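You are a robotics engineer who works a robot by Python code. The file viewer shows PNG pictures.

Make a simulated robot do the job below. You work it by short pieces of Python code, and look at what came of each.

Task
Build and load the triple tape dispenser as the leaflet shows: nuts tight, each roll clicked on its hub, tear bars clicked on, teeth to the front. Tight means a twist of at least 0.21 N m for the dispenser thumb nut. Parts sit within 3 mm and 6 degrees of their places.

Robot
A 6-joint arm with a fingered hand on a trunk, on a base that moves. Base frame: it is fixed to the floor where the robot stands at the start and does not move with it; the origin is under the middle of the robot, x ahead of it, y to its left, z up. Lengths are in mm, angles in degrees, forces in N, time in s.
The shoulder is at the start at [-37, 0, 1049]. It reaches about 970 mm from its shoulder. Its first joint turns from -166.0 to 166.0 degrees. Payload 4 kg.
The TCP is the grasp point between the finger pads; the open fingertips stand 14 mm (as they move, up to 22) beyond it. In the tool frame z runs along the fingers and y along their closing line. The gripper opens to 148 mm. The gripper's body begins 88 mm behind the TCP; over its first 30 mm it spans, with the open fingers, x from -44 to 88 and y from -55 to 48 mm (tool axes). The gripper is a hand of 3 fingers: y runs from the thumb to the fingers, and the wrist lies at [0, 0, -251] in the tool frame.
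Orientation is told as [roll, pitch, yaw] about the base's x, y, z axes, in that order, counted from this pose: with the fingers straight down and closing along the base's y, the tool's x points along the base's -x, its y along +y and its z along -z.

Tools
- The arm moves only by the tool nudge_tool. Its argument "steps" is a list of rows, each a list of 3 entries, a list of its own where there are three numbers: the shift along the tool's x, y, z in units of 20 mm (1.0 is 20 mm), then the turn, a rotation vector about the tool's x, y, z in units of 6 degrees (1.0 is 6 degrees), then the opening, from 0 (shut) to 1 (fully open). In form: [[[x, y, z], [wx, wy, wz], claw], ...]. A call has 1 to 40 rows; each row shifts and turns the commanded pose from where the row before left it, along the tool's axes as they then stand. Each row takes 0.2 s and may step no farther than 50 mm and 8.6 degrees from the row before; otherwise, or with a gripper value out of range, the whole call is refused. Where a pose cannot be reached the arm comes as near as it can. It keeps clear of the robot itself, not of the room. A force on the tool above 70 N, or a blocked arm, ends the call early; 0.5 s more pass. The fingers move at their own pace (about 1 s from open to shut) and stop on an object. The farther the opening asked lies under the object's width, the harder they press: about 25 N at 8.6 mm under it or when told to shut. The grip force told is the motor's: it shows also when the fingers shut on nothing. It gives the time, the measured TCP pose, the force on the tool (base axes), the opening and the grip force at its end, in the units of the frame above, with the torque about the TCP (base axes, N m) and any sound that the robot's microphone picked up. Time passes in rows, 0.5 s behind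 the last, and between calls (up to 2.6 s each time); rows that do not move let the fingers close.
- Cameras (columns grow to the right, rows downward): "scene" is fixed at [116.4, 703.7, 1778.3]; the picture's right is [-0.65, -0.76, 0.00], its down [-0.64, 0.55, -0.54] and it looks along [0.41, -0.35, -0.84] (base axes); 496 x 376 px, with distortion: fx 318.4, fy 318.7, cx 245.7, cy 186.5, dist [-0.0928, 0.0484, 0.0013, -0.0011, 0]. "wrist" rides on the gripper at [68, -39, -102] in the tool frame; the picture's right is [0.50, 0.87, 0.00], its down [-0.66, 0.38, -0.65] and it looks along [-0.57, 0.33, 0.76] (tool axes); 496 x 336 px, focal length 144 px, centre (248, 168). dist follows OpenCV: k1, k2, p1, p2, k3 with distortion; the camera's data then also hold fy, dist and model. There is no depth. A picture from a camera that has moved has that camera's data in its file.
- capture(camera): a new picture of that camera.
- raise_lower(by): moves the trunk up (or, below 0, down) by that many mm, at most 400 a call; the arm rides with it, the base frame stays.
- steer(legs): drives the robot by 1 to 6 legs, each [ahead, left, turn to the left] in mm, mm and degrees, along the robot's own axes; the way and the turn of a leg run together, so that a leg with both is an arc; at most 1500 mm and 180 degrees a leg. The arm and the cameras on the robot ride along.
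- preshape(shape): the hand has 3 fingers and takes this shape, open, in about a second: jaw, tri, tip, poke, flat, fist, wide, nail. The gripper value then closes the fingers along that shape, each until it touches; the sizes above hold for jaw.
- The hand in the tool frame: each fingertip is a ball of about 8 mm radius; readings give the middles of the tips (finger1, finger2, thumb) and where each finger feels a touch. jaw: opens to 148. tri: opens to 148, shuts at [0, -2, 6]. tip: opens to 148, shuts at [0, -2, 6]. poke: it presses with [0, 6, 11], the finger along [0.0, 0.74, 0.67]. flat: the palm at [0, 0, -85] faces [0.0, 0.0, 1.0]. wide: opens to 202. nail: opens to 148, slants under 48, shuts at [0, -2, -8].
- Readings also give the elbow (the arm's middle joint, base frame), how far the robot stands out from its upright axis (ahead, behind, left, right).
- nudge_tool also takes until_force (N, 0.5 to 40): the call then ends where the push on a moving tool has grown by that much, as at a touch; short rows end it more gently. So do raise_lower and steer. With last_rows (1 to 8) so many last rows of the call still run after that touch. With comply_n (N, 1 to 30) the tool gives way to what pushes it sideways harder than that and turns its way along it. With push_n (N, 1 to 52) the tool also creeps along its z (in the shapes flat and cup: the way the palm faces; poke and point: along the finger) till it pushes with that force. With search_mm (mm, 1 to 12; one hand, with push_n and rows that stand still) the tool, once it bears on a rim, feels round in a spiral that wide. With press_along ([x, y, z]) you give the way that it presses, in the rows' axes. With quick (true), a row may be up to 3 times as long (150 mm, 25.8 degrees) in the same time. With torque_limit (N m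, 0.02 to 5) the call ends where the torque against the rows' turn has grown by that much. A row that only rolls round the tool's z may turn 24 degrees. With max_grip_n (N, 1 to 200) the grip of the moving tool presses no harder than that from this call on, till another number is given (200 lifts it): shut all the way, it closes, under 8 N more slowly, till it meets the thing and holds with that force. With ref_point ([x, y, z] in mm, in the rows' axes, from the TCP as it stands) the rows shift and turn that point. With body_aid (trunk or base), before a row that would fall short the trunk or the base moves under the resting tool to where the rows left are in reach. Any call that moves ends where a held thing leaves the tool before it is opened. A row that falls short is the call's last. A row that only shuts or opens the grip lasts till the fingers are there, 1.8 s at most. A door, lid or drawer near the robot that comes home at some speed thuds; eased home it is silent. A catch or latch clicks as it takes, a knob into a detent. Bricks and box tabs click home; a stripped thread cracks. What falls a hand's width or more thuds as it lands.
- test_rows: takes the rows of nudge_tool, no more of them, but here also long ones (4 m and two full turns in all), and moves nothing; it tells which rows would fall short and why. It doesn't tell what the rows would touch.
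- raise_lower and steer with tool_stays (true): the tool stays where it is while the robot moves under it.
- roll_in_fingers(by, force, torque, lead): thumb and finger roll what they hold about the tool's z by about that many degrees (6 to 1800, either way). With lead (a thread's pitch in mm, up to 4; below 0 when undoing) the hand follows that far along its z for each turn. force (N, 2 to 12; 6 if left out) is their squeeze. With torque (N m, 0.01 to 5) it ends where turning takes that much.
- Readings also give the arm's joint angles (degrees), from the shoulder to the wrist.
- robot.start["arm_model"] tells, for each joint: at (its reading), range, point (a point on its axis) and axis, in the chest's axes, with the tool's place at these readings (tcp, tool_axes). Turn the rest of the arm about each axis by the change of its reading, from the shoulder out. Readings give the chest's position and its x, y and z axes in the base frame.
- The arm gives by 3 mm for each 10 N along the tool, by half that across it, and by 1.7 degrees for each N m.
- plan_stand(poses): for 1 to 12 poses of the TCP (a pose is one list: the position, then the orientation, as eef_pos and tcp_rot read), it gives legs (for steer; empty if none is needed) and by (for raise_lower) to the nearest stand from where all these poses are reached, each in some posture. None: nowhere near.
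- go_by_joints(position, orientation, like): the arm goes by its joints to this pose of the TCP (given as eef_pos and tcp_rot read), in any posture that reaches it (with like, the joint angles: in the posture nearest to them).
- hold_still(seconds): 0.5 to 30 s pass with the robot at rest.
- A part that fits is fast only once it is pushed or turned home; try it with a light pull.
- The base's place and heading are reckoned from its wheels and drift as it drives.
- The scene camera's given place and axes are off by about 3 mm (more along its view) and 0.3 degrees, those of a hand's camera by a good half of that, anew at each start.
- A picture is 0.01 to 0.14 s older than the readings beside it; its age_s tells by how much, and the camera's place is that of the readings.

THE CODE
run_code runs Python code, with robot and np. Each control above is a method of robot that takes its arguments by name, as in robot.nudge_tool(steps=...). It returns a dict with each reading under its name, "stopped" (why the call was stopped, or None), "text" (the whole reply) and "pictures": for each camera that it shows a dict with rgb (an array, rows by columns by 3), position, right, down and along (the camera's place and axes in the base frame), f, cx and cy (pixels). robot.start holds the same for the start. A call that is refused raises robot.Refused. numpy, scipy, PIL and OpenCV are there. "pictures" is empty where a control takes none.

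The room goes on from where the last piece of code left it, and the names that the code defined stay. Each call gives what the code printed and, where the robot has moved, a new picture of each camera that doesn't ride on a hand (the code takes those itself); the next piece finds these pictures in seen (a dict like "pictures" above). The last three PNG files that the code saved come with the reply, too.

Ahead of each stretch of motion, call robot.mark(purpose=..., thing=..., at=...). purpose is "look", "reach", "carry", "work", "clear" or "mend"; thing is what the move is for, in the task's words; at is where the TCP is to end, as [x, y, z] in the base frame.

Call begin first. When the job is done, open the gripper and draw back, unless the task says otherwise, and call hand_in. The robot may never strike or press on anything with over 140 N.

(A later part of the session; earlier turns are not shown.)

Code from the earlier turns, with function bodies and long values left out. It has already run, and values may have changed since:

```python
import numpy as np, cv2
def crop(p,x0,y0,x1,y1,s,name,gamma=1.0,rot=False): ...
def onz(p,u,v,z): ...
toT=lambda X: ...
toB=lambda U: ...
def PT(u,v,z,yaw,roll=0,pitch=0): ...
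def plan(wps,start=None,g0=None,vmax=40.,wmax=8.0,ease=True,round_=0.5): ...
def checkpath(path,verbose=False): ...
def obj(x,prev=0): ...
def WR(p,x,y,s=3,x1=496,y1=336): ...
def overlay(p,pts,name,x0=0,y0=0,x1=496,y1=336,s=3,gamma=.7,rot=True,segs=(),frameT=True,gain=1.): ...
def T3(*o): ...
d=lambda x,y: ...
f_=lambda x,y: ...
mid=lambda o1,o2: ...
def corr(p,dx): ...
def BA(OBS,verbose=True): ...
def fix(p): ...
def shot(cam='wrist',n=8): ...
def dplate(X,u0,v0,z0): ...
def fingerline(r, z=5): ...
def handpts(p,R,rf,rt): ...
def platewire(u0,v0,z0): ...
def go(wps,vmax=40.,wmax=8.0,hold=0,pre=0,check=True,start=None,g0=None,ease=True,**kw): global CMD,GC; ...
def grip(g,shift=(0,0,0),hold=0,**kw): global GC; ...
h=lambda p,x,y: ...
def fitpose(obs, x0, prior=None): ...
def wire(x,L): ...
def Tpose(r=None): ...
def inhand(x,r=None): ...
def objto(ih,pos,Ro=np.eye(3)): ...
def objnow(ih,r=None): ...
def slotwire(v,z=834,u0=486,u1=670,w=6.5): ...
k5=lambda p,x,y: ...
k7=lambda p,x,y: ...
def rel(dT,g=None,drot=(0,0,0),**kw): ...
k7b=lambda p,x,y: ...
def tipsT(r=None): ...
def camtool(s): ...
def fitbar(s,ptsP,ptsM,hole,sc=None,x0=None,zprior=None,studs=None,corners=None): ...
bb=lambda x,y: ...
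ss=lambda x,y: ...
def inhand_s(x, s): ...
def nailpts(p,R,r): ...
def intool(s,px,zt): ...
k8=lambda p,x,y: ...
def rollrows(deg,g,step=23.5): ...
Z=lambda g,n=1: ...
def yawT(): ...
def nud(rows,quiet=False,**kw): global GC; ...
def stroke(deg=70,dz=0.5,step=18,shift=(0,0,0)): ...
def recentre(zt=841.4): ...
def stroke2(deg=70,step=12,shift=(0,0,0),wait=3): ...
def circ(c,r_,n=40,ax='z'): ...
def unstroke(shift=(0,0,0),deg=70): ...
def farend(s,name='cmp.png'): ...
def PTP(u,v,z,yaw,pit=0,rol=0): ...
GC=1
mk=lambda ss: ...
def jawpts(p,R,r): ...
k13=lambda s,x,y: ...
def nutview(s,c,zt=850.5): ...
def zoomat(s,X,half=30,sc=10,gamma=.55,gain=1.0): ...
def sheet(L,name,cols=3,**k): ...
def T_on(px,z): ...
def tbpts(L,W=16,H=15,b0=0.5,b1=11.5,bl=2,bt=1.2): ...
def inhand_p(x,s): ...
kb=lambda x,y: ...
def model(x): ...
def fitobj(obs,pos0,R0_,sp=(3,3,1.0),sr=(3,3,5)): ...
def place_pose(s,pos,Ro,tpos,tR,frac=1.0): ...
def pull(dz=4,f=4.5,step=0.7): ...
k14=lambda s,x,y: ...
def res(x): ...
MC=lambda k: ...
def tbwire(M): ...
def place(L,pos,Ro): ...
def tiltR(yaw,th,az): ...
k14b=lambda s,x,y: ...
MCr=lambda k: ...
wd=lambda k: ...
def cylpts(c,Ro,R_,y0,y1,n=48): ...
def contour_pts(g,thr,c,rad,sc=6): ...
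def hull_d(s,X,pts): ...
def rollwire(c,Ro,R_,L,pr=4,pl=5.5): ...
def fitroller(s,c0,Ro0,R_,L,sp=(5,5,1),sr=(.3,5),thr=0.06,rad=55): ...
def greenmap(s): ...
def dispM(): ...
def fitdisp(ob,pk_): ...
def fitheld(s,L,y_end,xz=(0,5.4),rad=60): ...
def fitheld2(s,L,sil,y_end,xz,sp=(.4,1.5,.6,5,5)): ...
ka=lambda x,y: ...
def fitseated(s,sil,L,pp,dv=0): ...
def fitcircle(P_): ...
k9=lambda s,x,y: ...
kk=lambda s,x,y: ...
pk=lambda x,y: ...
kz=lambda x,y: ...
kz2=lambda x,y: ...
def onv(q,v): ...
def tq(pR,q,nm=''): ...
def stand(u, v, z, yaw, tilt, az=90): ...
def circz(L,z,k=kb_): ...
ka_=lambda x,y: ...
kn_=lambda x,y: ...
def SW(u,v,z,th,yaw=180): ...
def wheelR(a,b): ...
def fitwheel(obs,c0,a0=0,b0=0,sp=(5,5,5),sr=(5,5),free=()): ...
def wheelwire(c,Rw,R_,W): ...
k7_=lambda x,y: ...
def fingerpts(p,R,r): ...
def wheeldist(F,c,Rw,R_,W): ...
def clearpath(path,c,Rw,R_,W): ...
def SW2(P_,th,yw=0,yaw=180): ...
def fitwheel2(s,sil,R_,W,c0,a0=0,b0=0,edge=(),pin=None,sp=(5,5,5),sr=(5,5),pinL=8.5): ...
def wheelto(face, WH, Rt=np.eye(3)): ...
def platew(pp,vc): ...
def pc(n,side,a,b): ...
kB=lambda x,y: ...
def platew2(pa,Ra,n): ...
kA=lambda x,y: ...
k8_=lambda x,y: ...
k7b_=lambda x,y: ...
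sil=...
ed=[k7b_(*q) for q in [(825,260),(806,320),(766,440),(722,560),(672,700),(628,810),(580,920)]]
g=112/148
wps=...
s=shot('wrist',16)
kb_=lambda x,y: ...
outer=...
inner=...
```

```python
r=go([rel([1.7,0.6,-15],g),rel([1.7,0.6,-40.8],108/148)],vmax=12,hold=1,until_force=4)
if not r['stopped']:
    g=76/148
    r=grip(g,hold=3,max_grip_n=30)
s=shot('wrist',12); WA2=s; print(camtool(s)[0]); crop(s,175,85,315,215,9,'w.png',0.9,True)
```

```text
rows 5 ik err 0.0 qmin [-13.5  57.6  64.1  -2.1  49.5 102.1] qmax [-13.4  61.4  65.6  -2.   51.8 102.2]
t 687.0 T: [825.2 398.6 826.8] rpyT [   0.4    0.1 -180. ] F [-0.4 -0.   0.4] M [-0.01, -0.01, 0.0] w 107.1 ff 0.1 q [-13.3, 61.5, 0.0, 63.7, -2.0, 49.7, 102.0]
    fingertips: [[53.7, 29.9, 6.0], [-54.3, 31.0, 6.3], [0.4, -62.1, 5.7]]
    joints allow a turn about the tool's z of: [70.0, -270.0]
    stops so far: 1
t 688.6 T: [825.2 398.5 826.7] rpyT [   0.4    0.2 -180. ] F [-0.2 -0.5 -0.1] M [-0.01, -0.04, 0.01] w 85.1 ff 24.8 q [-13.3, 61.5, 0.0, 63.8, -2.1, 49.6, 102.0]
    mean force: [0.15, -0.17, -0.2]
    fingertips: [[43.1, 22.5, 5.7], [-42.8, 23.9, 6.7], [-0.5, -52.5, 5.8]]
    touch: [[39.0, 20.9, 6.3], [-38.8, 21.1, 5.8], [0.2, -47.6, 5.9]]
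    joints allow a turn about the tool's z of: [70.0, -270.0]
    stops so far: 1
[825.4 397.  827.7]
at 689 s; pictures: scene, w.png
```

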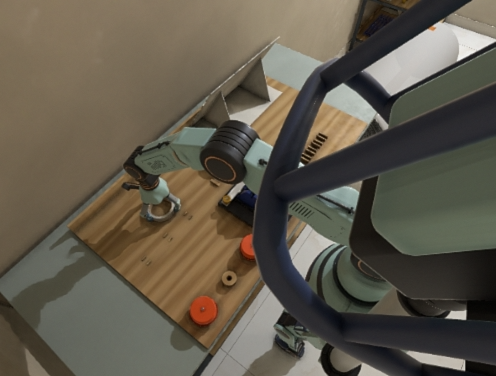

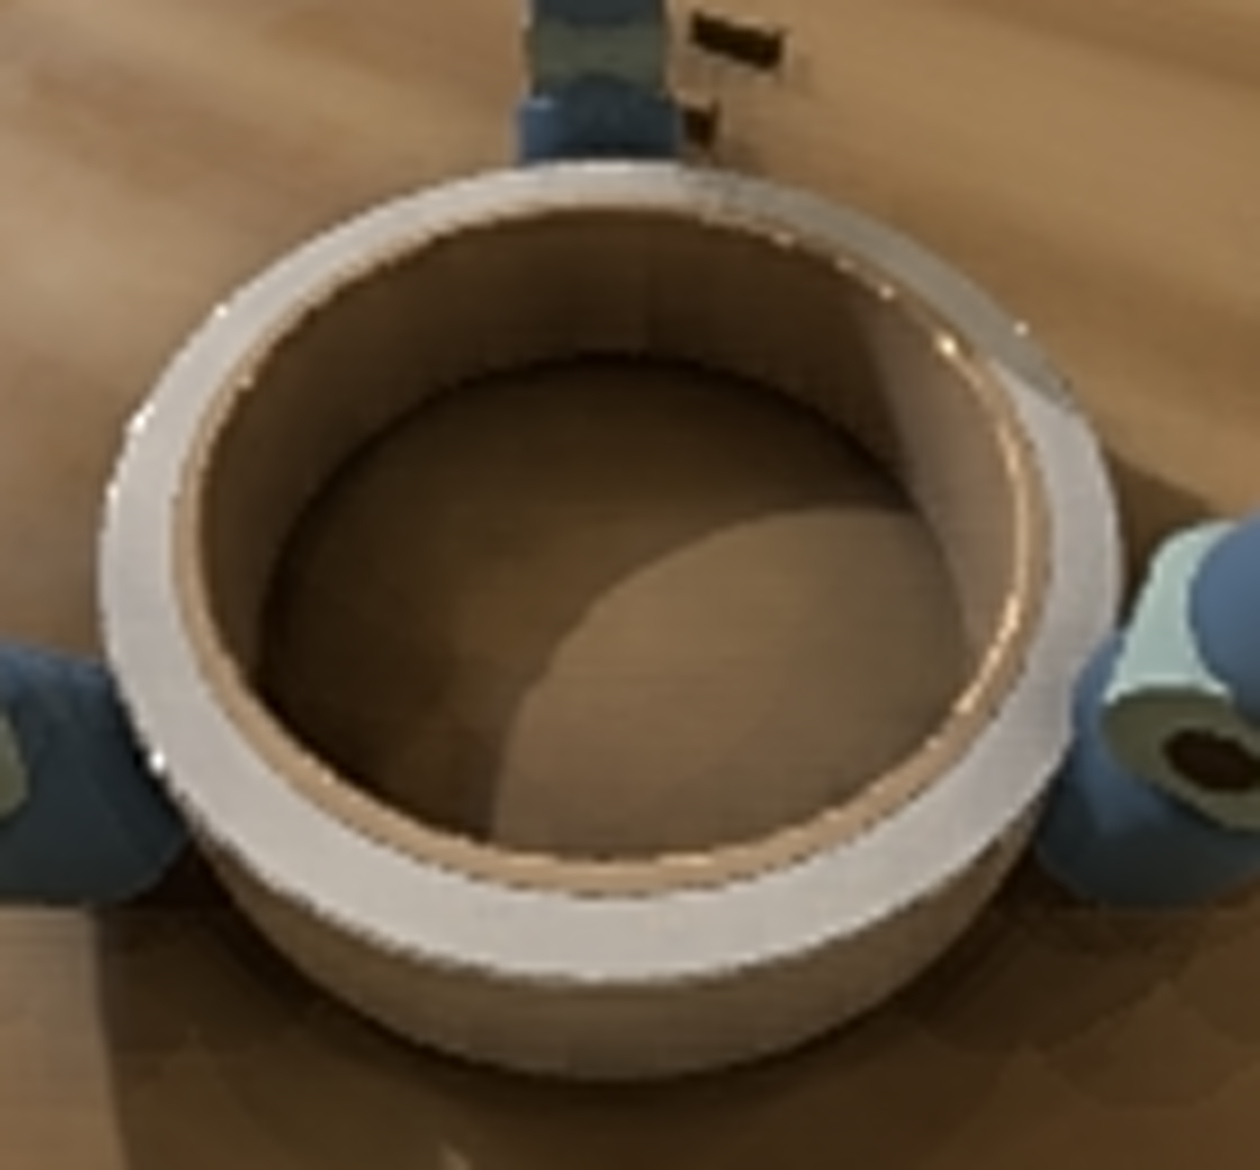

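```python
robot.mark(purpose="carry",thing="white tape roll",at=toB([483,574,848]).tolist())
wps=[rel([-1,1,22],g),PT(790,415,890,180)+(g,),PT(640,495,922,180)+(g,),PT(500,565,912,180)+(g,),PT(483,573.5,893,180)+(g,)]
r=go(wps,vmax=32,hold=1)
s=shot('wrist',16); WA3=s; print(camtool(s)[0]); crop(s,175,85,315,215,9,'w.png',0.9,True)
```

```text
rows 15 ik err 0.0 qmin [-47.8  28.9  64.9  -9.5  23.7 102.2] qmax [-13.5  59.5 122.   -1.8  50.6 143.8]
t 692.0 T: [482.9 574.2 894.2] rpyT [   0.    0. -180.] F [-0.1  0.7  0.2] M [-0.01, 0.02, 0.01] w 85.0 ff 25.2 q [-47.7, 31.0, 0.0, 121.9, -9.5, 23.9, 143.7]
    fingertips: [[43.8, 24.5, 6.2], [-42.8, 23.9, 6.7], [-0.5, -52.5, 5.8]]
    touch: [[37.9, 22.5, 5.8], [-39.7, 21.2, 6.0], [0.2, -47.5, 5.6]]
    joints allow a turn about the tool's z of: [30.0, -310.0]
    stops so far: 1
[483.6 573.2 894.7]
at 692 s; pictures: scene, w.png
```

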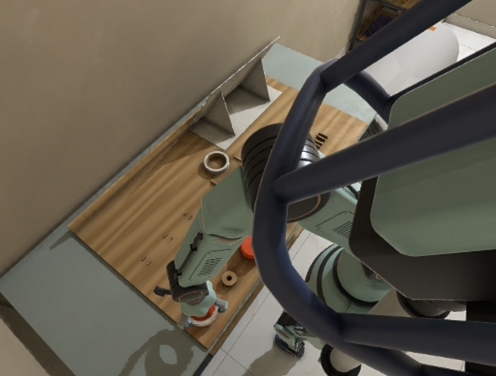

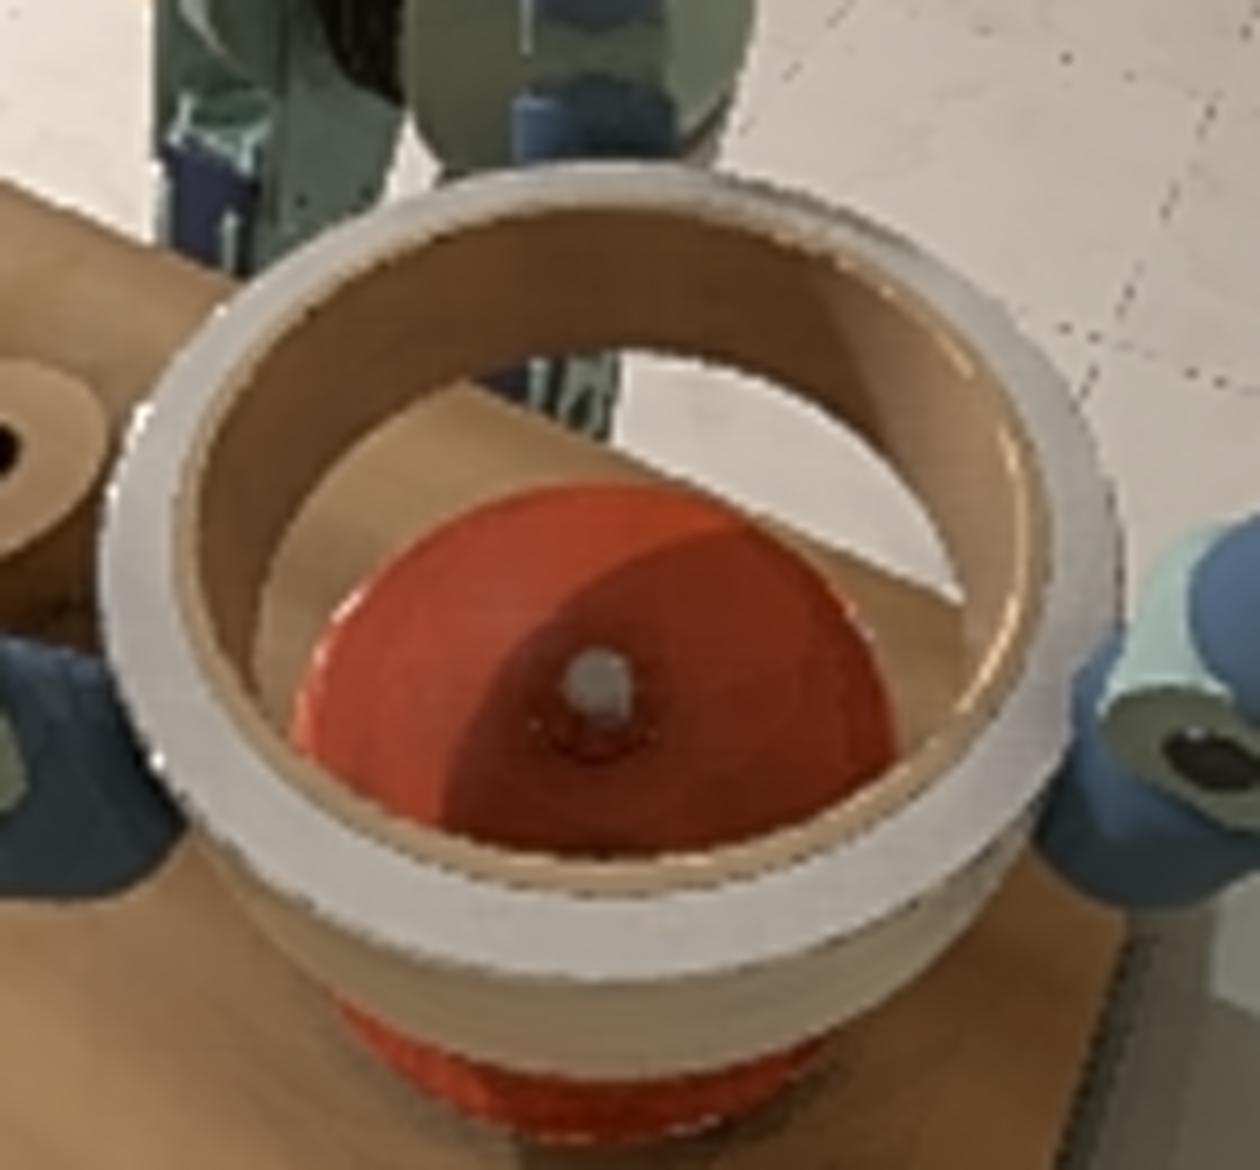

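```python
k9b_=lambda x,y:WR(s,x,y,9,315,215)
Pc,Rc=camtool(s)
outer=[(610,158),(450,182),(300,250),(180,360),(110,500),(100,600),(160,765),(290,895),(450,960),(610,982),(780,955),(940,880),(1060,755),(1120,570),(1095,440),(1010,320),(880,225),(750,175)]
ib=[(257,640),(290,530),(370,435),(460,380),(620,348),(740,368),(860,435),(935,530),(963,600)]
far=[(293,720),(320,640),(380,565),(470,505),(590,481),(700,498),(790,550),(860,630),(897,730)]
zt=Pc[2]+5.5
ro=circz(outer,zt,k9b_); ri=circz(ib,zt-24,k9b_); print('roll',ro,ri, Rc.T@(np.r_[ro[0],zt]-Pc))
for z in (852,854.5): print(z,circz(far,z,k9b_),toT(onz(*k9b_(597,680),z+6.8)).round(1))
```

```text
roll (array([482.5, 575.3]), np.float64(46.89963068580256), np.float64(0.6486292416265371)) (array([481.4, 575.3]), np.float64(38.22178258897769), np.float64(0.37610272954579926)) [-1.1 -2.1 -5.5]
852 (array([483.7, 573.9]), np.float64(36.825811368657895), np.float64(0.3100345316276716)) [482.3 573.7 858.8]
854.5 (array([484.8, 574.6]), np.float64(36.18831237993282), np.float64(0.30466746181519255)) [483.6 574.4 861.3]
at 692 s; pictures: none, as the robot has not moved
```

```python
robot.mark(purpose="work",thing="white tape roll onto narrow hub",at=toB([484,573,848]).tolist())
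r=go([rel([1.5,-1.0,-15],g),rel([1.5,-1.0,-51],g)],vmax=7,until_force=9)
s=shot('wrist',12); print(camtool(s)[0]); crop(s,175,85,315,215,9,'w.png',0.9,True)
```

```text
rows 9 ik err 0.0 qmin [-47.8  31.4 121.  -12.5  17.6 143.9] qmax [-47.2  38.3 122.   -9.6  23.5 146.5]
t 694.9 T: [483.2 572.2 849.2] rpyT [   0.     0.1 -180. ] F [-0.2 -0.6  2.1] M [-0.04, -0.02, 0.02] w 84.6 ff 25.1 q [-47.1, 37.5, 0.0, 121.0, -12.2, 18.3, 146.0]
    fingertips: [[43.8, 24.5, 6.2], [-42.8, 23.9, 6.7], [-0.5, -52.5, 5.8]]
    touch: [[39.3, 21.7, 5.9], [-38.9, 22.0, 5.7], [-0.2, -47.3, 6.6]]
    joints allow a turn about the tool's z of: [30.0, -320.0]
    heard: snap
    stops so far: 1
    stopped in row 9: the force on the tool changed by as much as was asked; the commanded pose now lies on the row's line, as far along as the tool got
[484.9 572.3 847.8]
at 695 s; pictures: scene, w.png
```

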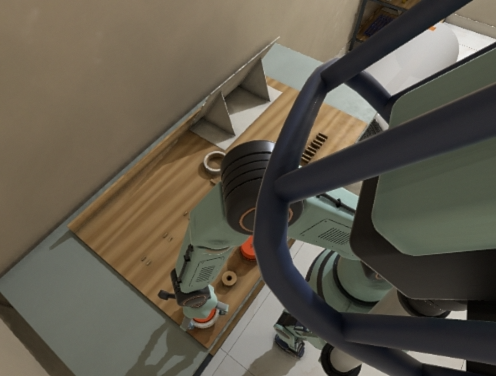

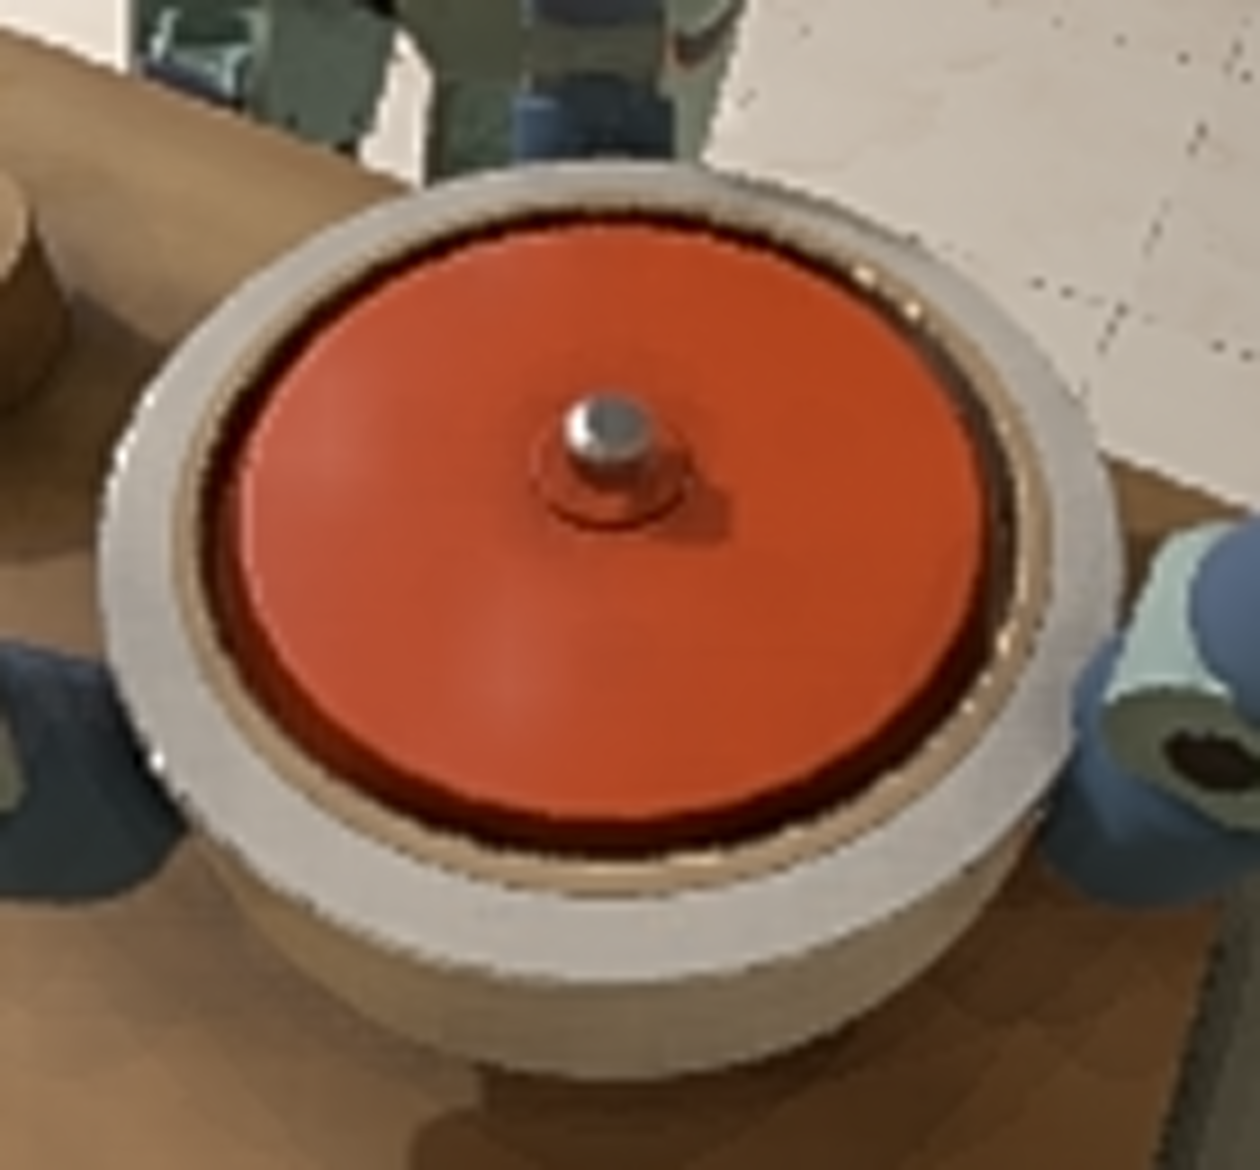

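```python
robot.mark(purpose="carry",thing="white roll on its hub",at=toB([640,580,854]).tolist())
r=go([rel([0,0,10],g),rel([2,0,32],g,(1,0,0))],vmax=11)
s=shot('wrist',8); crop(s,175,85,315,215,6,'w.png',0.9,True)
wps=[SW(505,573,905,10)+(g,),SW(570,575,918,42)+(g,),SW(628,579,900,74)+(g,),SW(640,580,876,83.5)+(g,)]
path=plan(wps,g0=GC,vmax=30,wmax=6); checkpath(path,True)
```

```text
rows 4 ik err 0.0 qmin [-47.4  32.5 121.6 -12.   18.8 142.4] qmax [-47.   36.4 122.4  -8.7  21.  146.1]
t 695.9 T: [487.  572.8 880.7] rpyT [ -1.    0.1 180. ] F [ 0.3  1.  -1.2] M [0.01, 0.02, 0.03] w 84.6 ff 25.2 q [-46.7, 32.6, 0.0, 122.2, -8.4, 21.1, 141.8]
    fingertips: [[43.8, 24.5, 6.2], [-42.8, 23.9, 6.7], [-0.5, -52.5, 5.8]]
    touch: [[38.6, 22.9, 6.1], [-39.2, 22.3, 5.7], [-0.5, -48.4, 5.6]]
    joints allow a turn about the tool's z of: [30.0, -310.0]
    stops so far: 1
[493.5 572.9 891.5] [-44.9  30.7 123.2  -1.5  19.6 133.5] 0.0
[505.3 573.  905.1] [-41.1  28.4 124.6  15.5  17.4 113.7] 0.0
[517.3 573.2 909.5] [-37.2  28.  125.6  38.   16.5  88.3] 0.0
[529.4 573.5 912.9] [-33.3  28.3 126.1  59.1  18.7  64.3] 0.0
[541.6 573.9 915.5] [-29.5  29.3 126.1  73.5  23.2  47. ] 0.0
[553.6 574.3 917.1] [-25.8  31.  125.7  82.1  28.8  35.5] 0.0
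[565.4 574.8 917.9] [-22.4  33.3 124.7  87.3  35.   27.7] 0.0
[576.7 575.4 917.8] [-19.4  36.2 123.3  90.3  41.4  22.1] 0.0
[588.2 576.1 916.3] [-16.7  39.7 121.3  92.1  47.9  18. ] 0.0
[599.5 576.8 913.6] [-14.4  43.6 118.8  93.2  54.4  15. ] 0.0
[610.4 577.6 909.7] [-12.5  47.9 115.7  93.8  60.7  12.6] 0.0
[620.4 578.4 904.8] [-11.   52.5 112.2  94.2  67.   10.9] 0.0
[629.4 579.1 898.8] [ -9.9  57.3 108.3  94.5  73.1   9.6] 0.0
[636.9 579.7 884.1] [ -9.1  63.4 103.2  95.   79.2   8.3] 0.0
[640. 580. 876.] [ -8.8  66.4 100.5  95.2  81.9   7.9] 0.0
rows 15 ik err 0.0 qmin [-44.9  28.  100.5  -1.5  16.5   7.9] qmax [ -8.8  66.4 126.1  95.2  81.9 133.5]
at 696 s; pictures: scene, w.png
```

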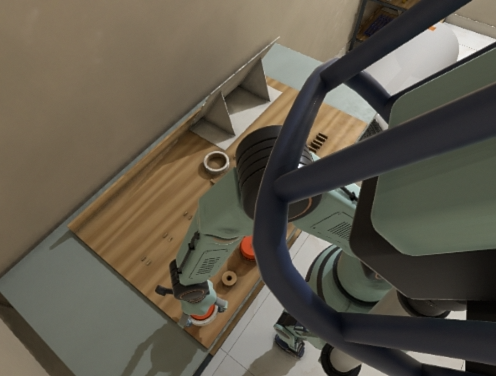

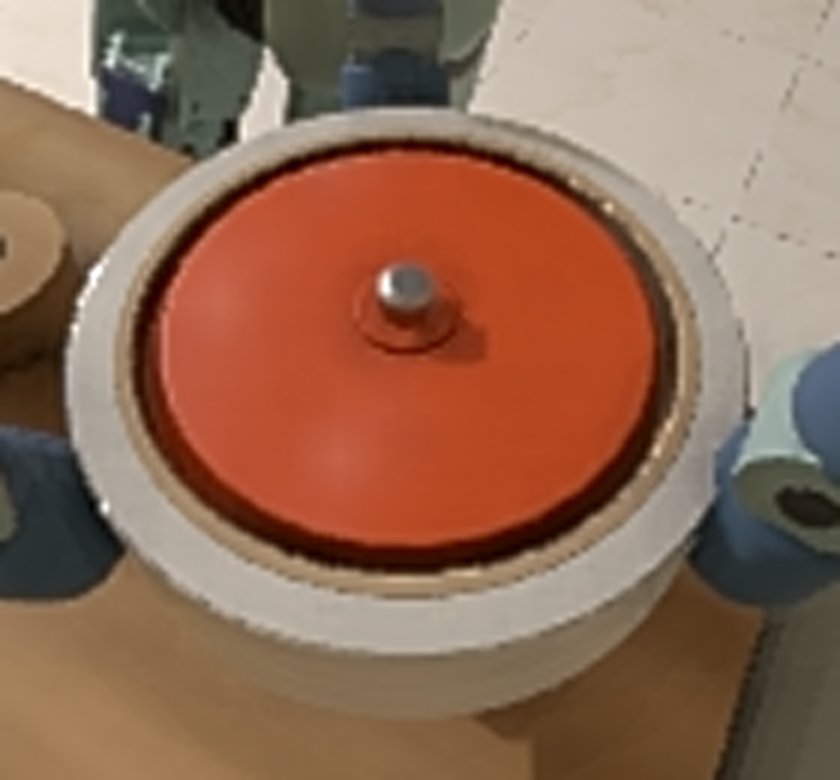

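```python
wps=[SW(505,573,905,10)+(g,),SW(570,575,918,42)+(g,),SW(628,579,900,74)+(g,),SW(640,580,874,84)+(g,)]
r=go(wps,vmax=30,wmax=6)
r=go([rel([0,0,-25],g)],vmax=5,until_force=2.5)
s=shot('wrist',12); print(camtool(s)[0],tipsT()); crop(s,0,0,496,336,3,'w.png',0.8,True)
```

```text
rows 15 ik err 0.0 qmin [-44.9  28.  100.   -1.5  16.5   7.8] qmax [ -8.8  67.1 126.1  95.2  82.4 133.5]
t 699.4 T: [639.  578.2 873.9] rpyT [ -84.4    0.  -179.9] F [-0.2  0.1 -0.5] M [-0.03, -0.01, -0.01] w 84.5 ff 25.3 q [-8.6, 67.3, 0.0, 99.6, 94.9, 82.8, 8.0]
    fingertips: [[41.9, 23.4, 6.5], [-43.3, 25.1, 6.3], [0.0, -52.6, 6.7]]
    touch: [[37.4, 22.3, 6.3], [-39.2, 22.2, 5.9], [0.3, -47.3, 5.7]]
    joints allow a turn about the tool's z of: [160.0, -180.0]
    stops so far: 1
rows 6 ik err 0.0 qmin [-8.6 67.7 97.  95.  82.9  6.9] qmax [-8.5 71.  99.7 95.  83.   7.5]
t 701.1 T: [639.3 580.  854.6] rpyT [ -84.3    0.  -179.9] F [ 0.3  0.3 -0.8] M [-0.0, -0.01, 0.0] w 84.6 ff 25.0 q [-8.7, 70.2, 0.0, 97.3, 95.1, 82.7, 7.4]
    fingertips: [[42.6, 24.1, 5.0], [-43.0, 24.5, 5.9], [-0.3, -52.3, 6.2]]
    touch: [[38.1, 21.6, 5.2], [-38.8, 20.4, 6.5], [-0.1, -48.0, 6.1]]
    joints allow a turn about the tool's z of: [160.0, -180.0]
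    stops so far: 1
    stopped in row 6: the force on the tool changed by as much as was asked; the commanded pose now lies on the row's line, as far along as the tool got
[639.3 577.3 854. ] [[681.9 582.7 830.1]
 [596.3 583.4 829.6]
 [639.  591.4 906. ]]
at 701 s; pictures: scene, w.png
```

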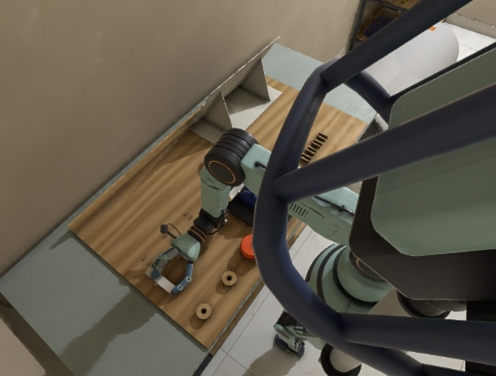

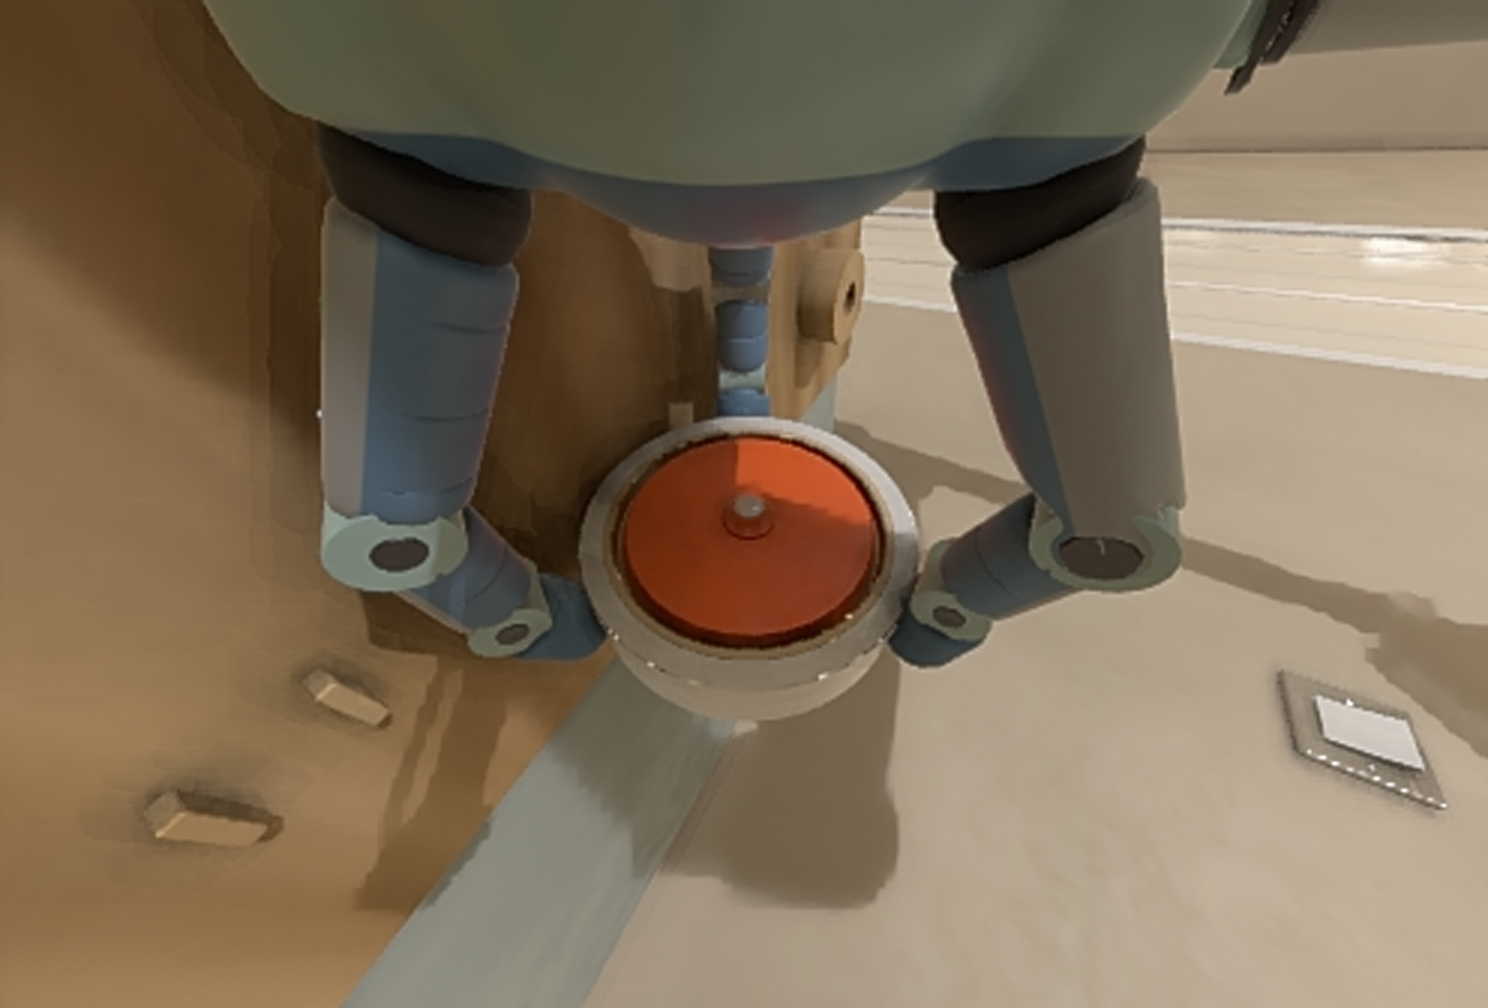

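```python
robot.mark(purpose="clear",thing="white roll on its hub",at=toB([639,579,855]).tolist())
r=nud([[[0,0,0],[0,0,0],w/148] for w in (84,89,93,97,101,105,105,105,105)])
s=shot('wrist',12); WA4=s; print(camtool(s)[0],tipsT()); crop(s,175,85,315,215,9,'w.png',0.8,True)
```

```text
t 703.7 T: [639.4 580.  854.9] rpyT [ -84.3    0.  -179.9] F [ 0.2  1.4 -0.7] M [0.01, -0.02, 0.0] w 103.0 ff 0.0 q [-8.7, 70.1, 0.0, 97.4, 95.1, 82.7, 7.3]
    mean force: [0.18, -0.01, -0.15]
    fingertips: [[51.9, 30.1, 6.1], [-52.5, 30.0, 5.9], [0.7, -59.6, 5.6]]
    joints allow a turn about the tool's z of: [160.0, -180.0]
    stops so far: 1
[639.4 577.3 854.4] [[691.3 583.1 824.3]
 [586.9 582.8 824.5]
 [640.1 591.5 913.6]]
at 704 s; pictures: scene, w.png
```

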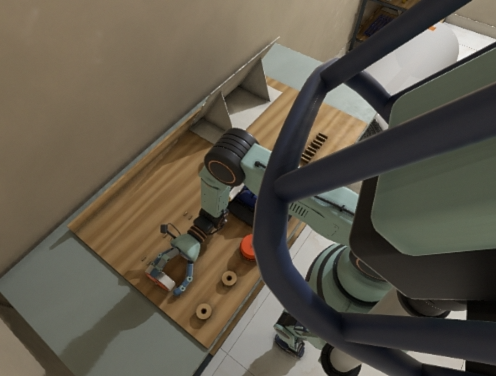

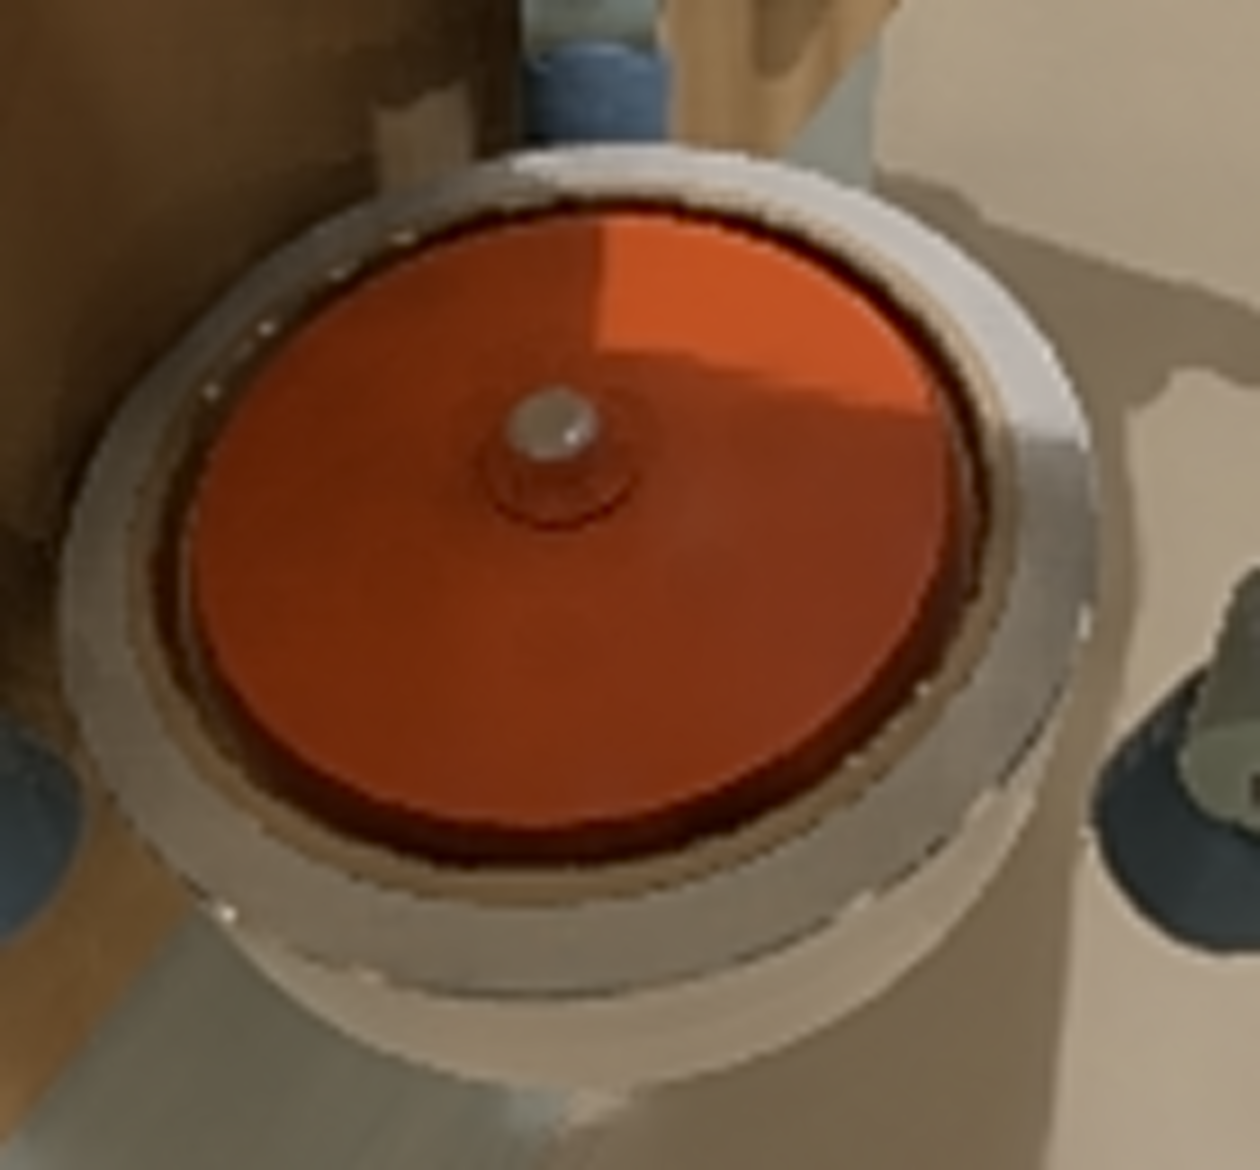

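```python
k9b_=lambda x,y:WR(s,x,y,9,315,215)
outer=[k9b_(*q) for q in [(640,141),(800,170),(950,250),(1060,370),(1100,510),(1060,700),(940,850),(750,960),(540,997),(360,972),(190,882),(85,740),(60,600),(100,440),(240,275),(430,175)]]
hubf=[k9b_(*q) for q in [(610,213),(760,245),(880,335),(945,460),(915,610),(780,750),(540,825),(350,790),(230,685),(190,550),(260,380),(430,248)]]
back=[k9b_(*q) for q in [(590,1087),(440,1068),(300,1000),(760,1055),(910,965),(1010,850)]]
cw,Rw=fitwheel([(46.8,0,outer),(34.5,0,hubf),(46.8,24,back)],[640,570,856],free=(1,))
overlay(s,[],'w.png',175,85,315,215,9,0.8,segs=wheelwire(cw,Rw,46.8,24))
yw=np.degrees(np.arctan2(-Rw[0,1],Rw[1,1])); axw=Rw[:,1]
tg=cw+axw*3.5+[0,0,40]
p0=Tpose()[0]
wps=[SW2([cw[0],p0[1]-1,p0[2]+4],83,yw*.3)+(128/148,),SW2(cw+axw*5+[0,0,22],74,yw)+(136/148,),SW2(cw+axw*4+[0,0,42],45,yw)+(124/148,),SW2(tg+[0,0,9],15,yw)+(90/148,),SW2(tg,0,yw)+(62/148,)]
path=plan(wps,g0=GC,vmax=16,wmax=6.5); checkpath(path); clearpath(path,cw,Rw,46.8,24)
```

```text
face [642.4 568.5 854.6] yaw 4.0 slope -0.4 dR [-0.1] sd [0.1 0.1 0.1 0.2 0.2 0.1] rms 0.3
rows 15 ik err 0.0 qmin [-35.6  38.3  95.9  -4.8  30.5   9.3] qmax [ -8.7  67.9 107.8  93.   80.4 122.7]
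[643. 578. 861.] 129 wheel 12.4 table 6.2
[642. 574. 874.] 134 wheel 11.2 table 17.3
[642. 573. 881.] 134 wheel 9.9 table 24.9
[642. 573. 886.] 132 wheel 9.0 table 31.9
[642. 573. 890.] 129 wheel 9.5 table 38.1
[642. 573. 894.] 127 wheel 10.9 table 43.7
[642. 573. 896.] 124 wheel 12.8 table 48.7
[642. 572. 899.] 118 wheel 13.4 table 54.2
[642. 572. 901.] 111 wheel 13.9 table 59.6
[642. 572. 902.] 104 wheel 14.4 table 64.6
[642. 572. 903.] 97 wheel 14.6 table 69.0
[642. 572. 904.] 90 wheel 14.3 table 72.5
[642. 572. 902.] 79 wheel 11.5 table 73.6
[642. 572. 897.] 67 wheel 8.1 table 71.5
[642. 572. 895.] 62 wheel 6.3 table 70.1
at 704 s; pictures: w.png
```

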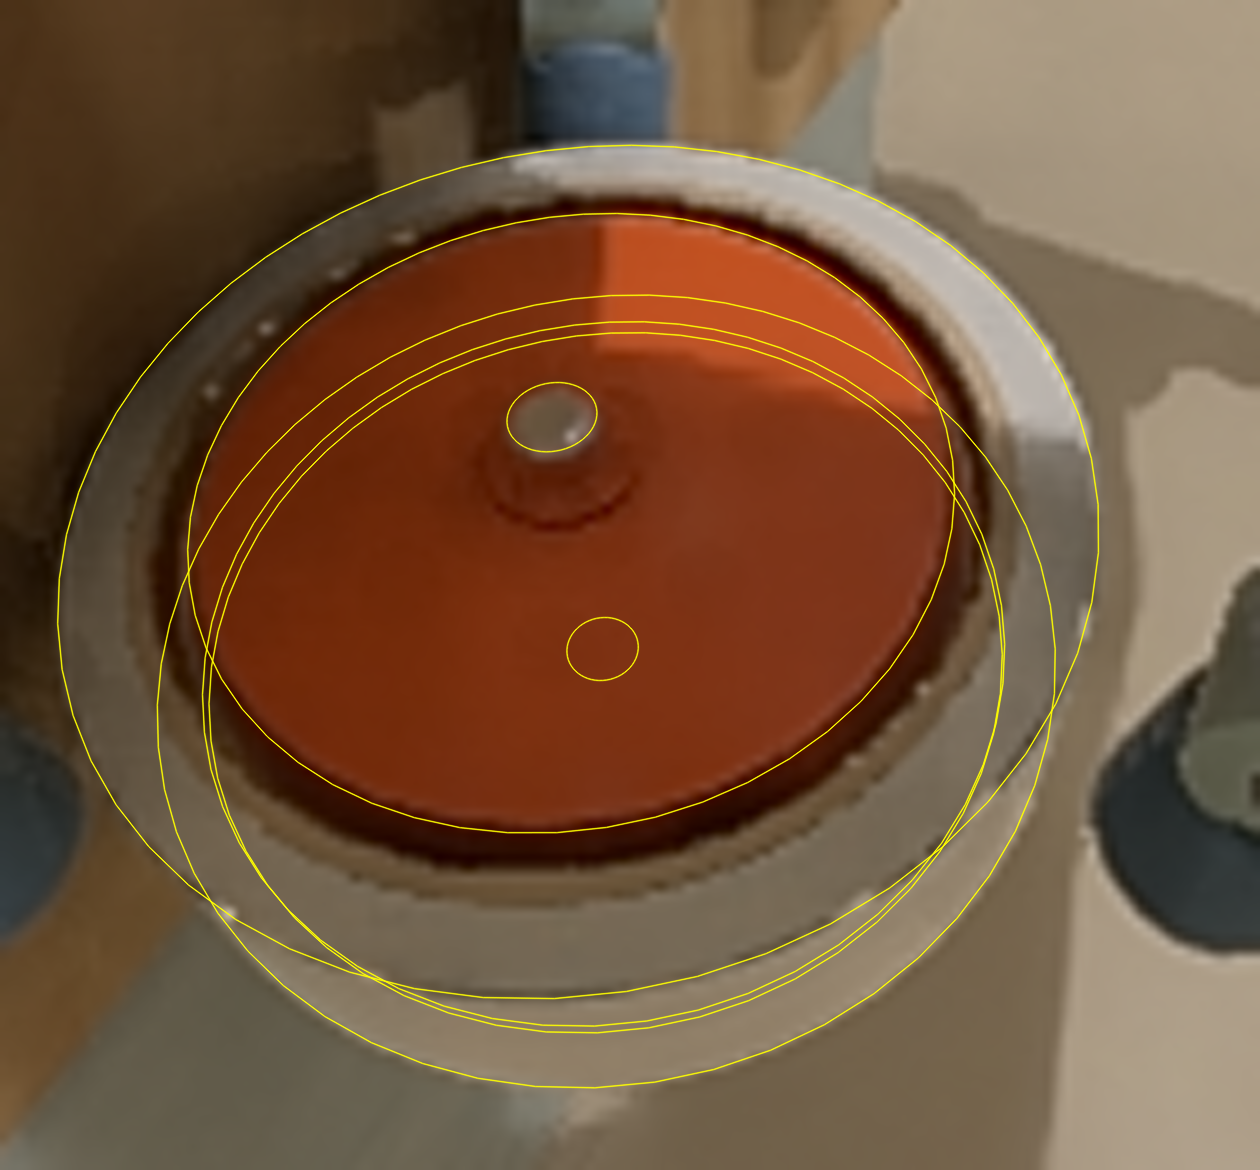

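```python
robot.mark(purpose="reach",thing="white roll on its hub",at=toB(tg).tolist())
wps=[SW2([cw[0]-1,p0[1]-0.5,p0[2]+1.5],84,yw*.2)+(122/148,)]+wps[1:]
r=go(wps,vmax=14,wmax=6.5,hold=2,pre=0)
s=shot('wrist',12); WA5=s; print(camtool(s)[0],tipsT()); overlay(s,[],'w.png',180,50,320,200,8,0.8,segs=wheelwire(cw,Rw,46.8,24))
```

```text
rows 15 ik err 0.0 qmin [-35.6  38.3  95.9  -4.8  30.5   9. ] qmax [ -8.7  68.1 107.8  93.2  80.5 122.7]
t 707.4 T: [642.6 571.6 893. ] rpyT [  -0.3   -0.3 -175.9] F [ 0.4 -0.9 -0.3] M [0.01, 0.01, 0.01] w 61.2 ff 0.1 q [-35.4, 41.9, 0.0, 95.3, -4.2, 38.9, 121.9]
    mean force: [0.02, -0.2, -0.32]
    fingertips: [[34.4, 18.8, 5.8], [-34.2, 19.7, 5.7], [-0.1, -38.8, 6.4]]
    joints allow a turn about the tool's z of: [50.0, -290.0]
    stops so far: 1
[642.8 571.5 893.5] [[678.2 555.4 886.9]
 [609.8 549.6 887.4]
 [639.7 610.4 886.8]]
at 707 s; pictures: scene, w.png
```

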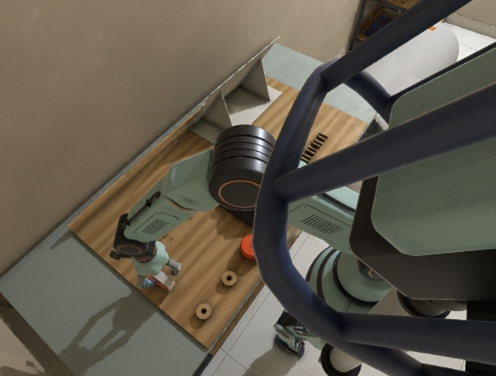

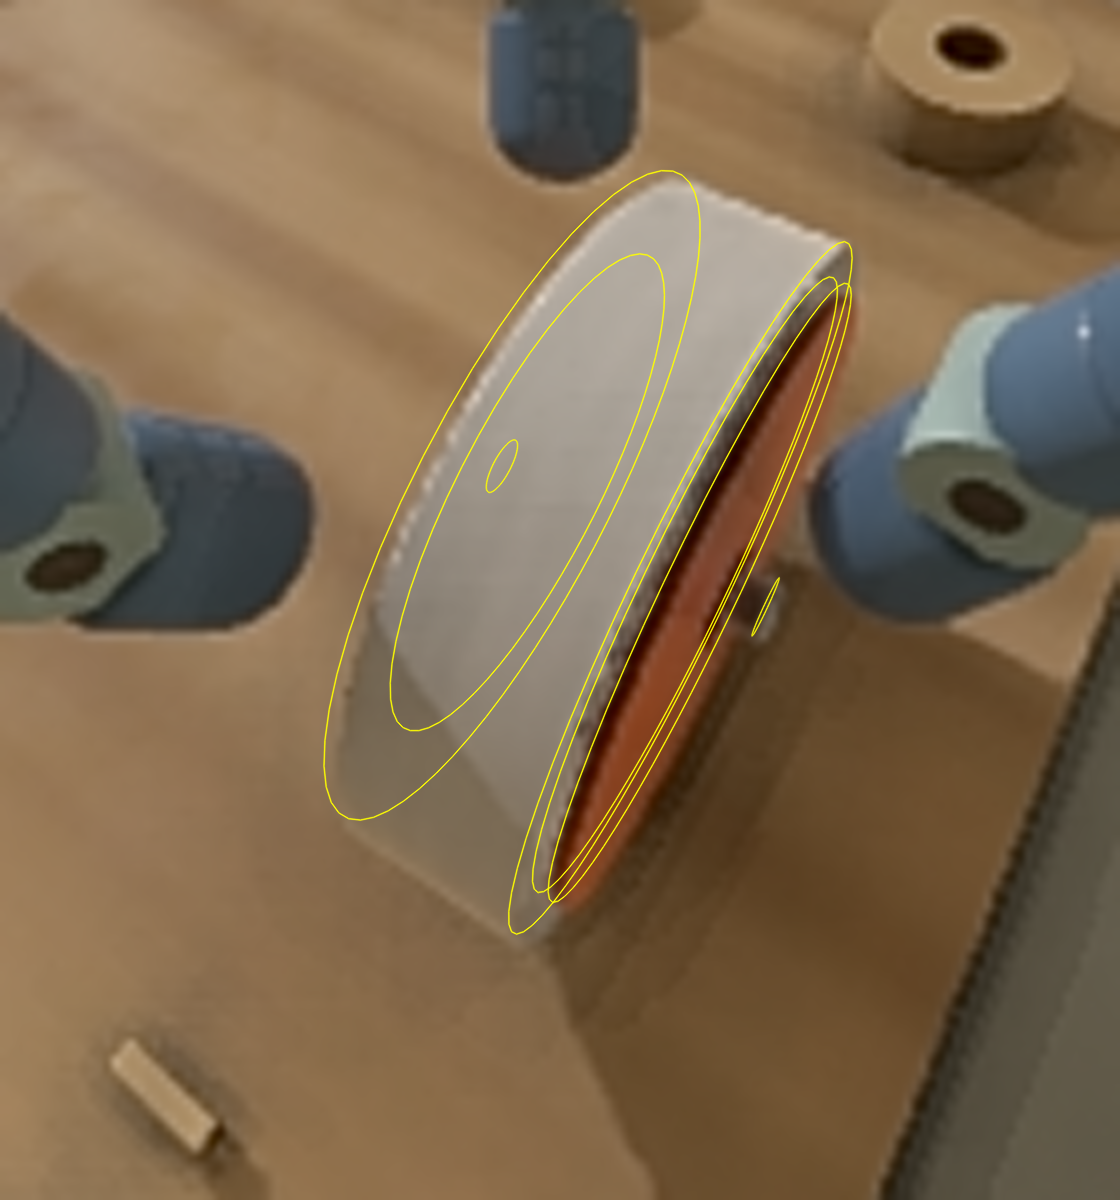

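```python
k8_=lambda x,y:WR(s,x,y,8,320,200)
sil=[k8_(*q) for q in [(685,179),(760,210),(838,242),(854,275),(530,946),(480,922),(410,876),(345,828),(333,770),(352,680),(395,560),(450,435),(520,320),(590,230),(645,188)]]
ed=[k8_(*q) for q in [(815,268),(760,345),(700,460),(640,590),(580,730),(535,860)]]
c2,R2=fitwheel2(s,sil,46.8,24,cw,4,0,edge=[(46.8,24,ed)],pin=k8_(768,612),pinL=8.2)
overlay(s,[],'w.png',180,50,320,200,8,0.8,segs=wheelwire(c2,R2,46.8,24))
```

```text
face [643.1 570.2 853.9] yaw 4.8 slope 0.8 sd [0.1 0.2 0.3 0.2 0.3] rms 0.36 | in tool [ 0.5  1.4 39.6] [-0.7 -0.6]
at 707 s; pictures: w.png
```

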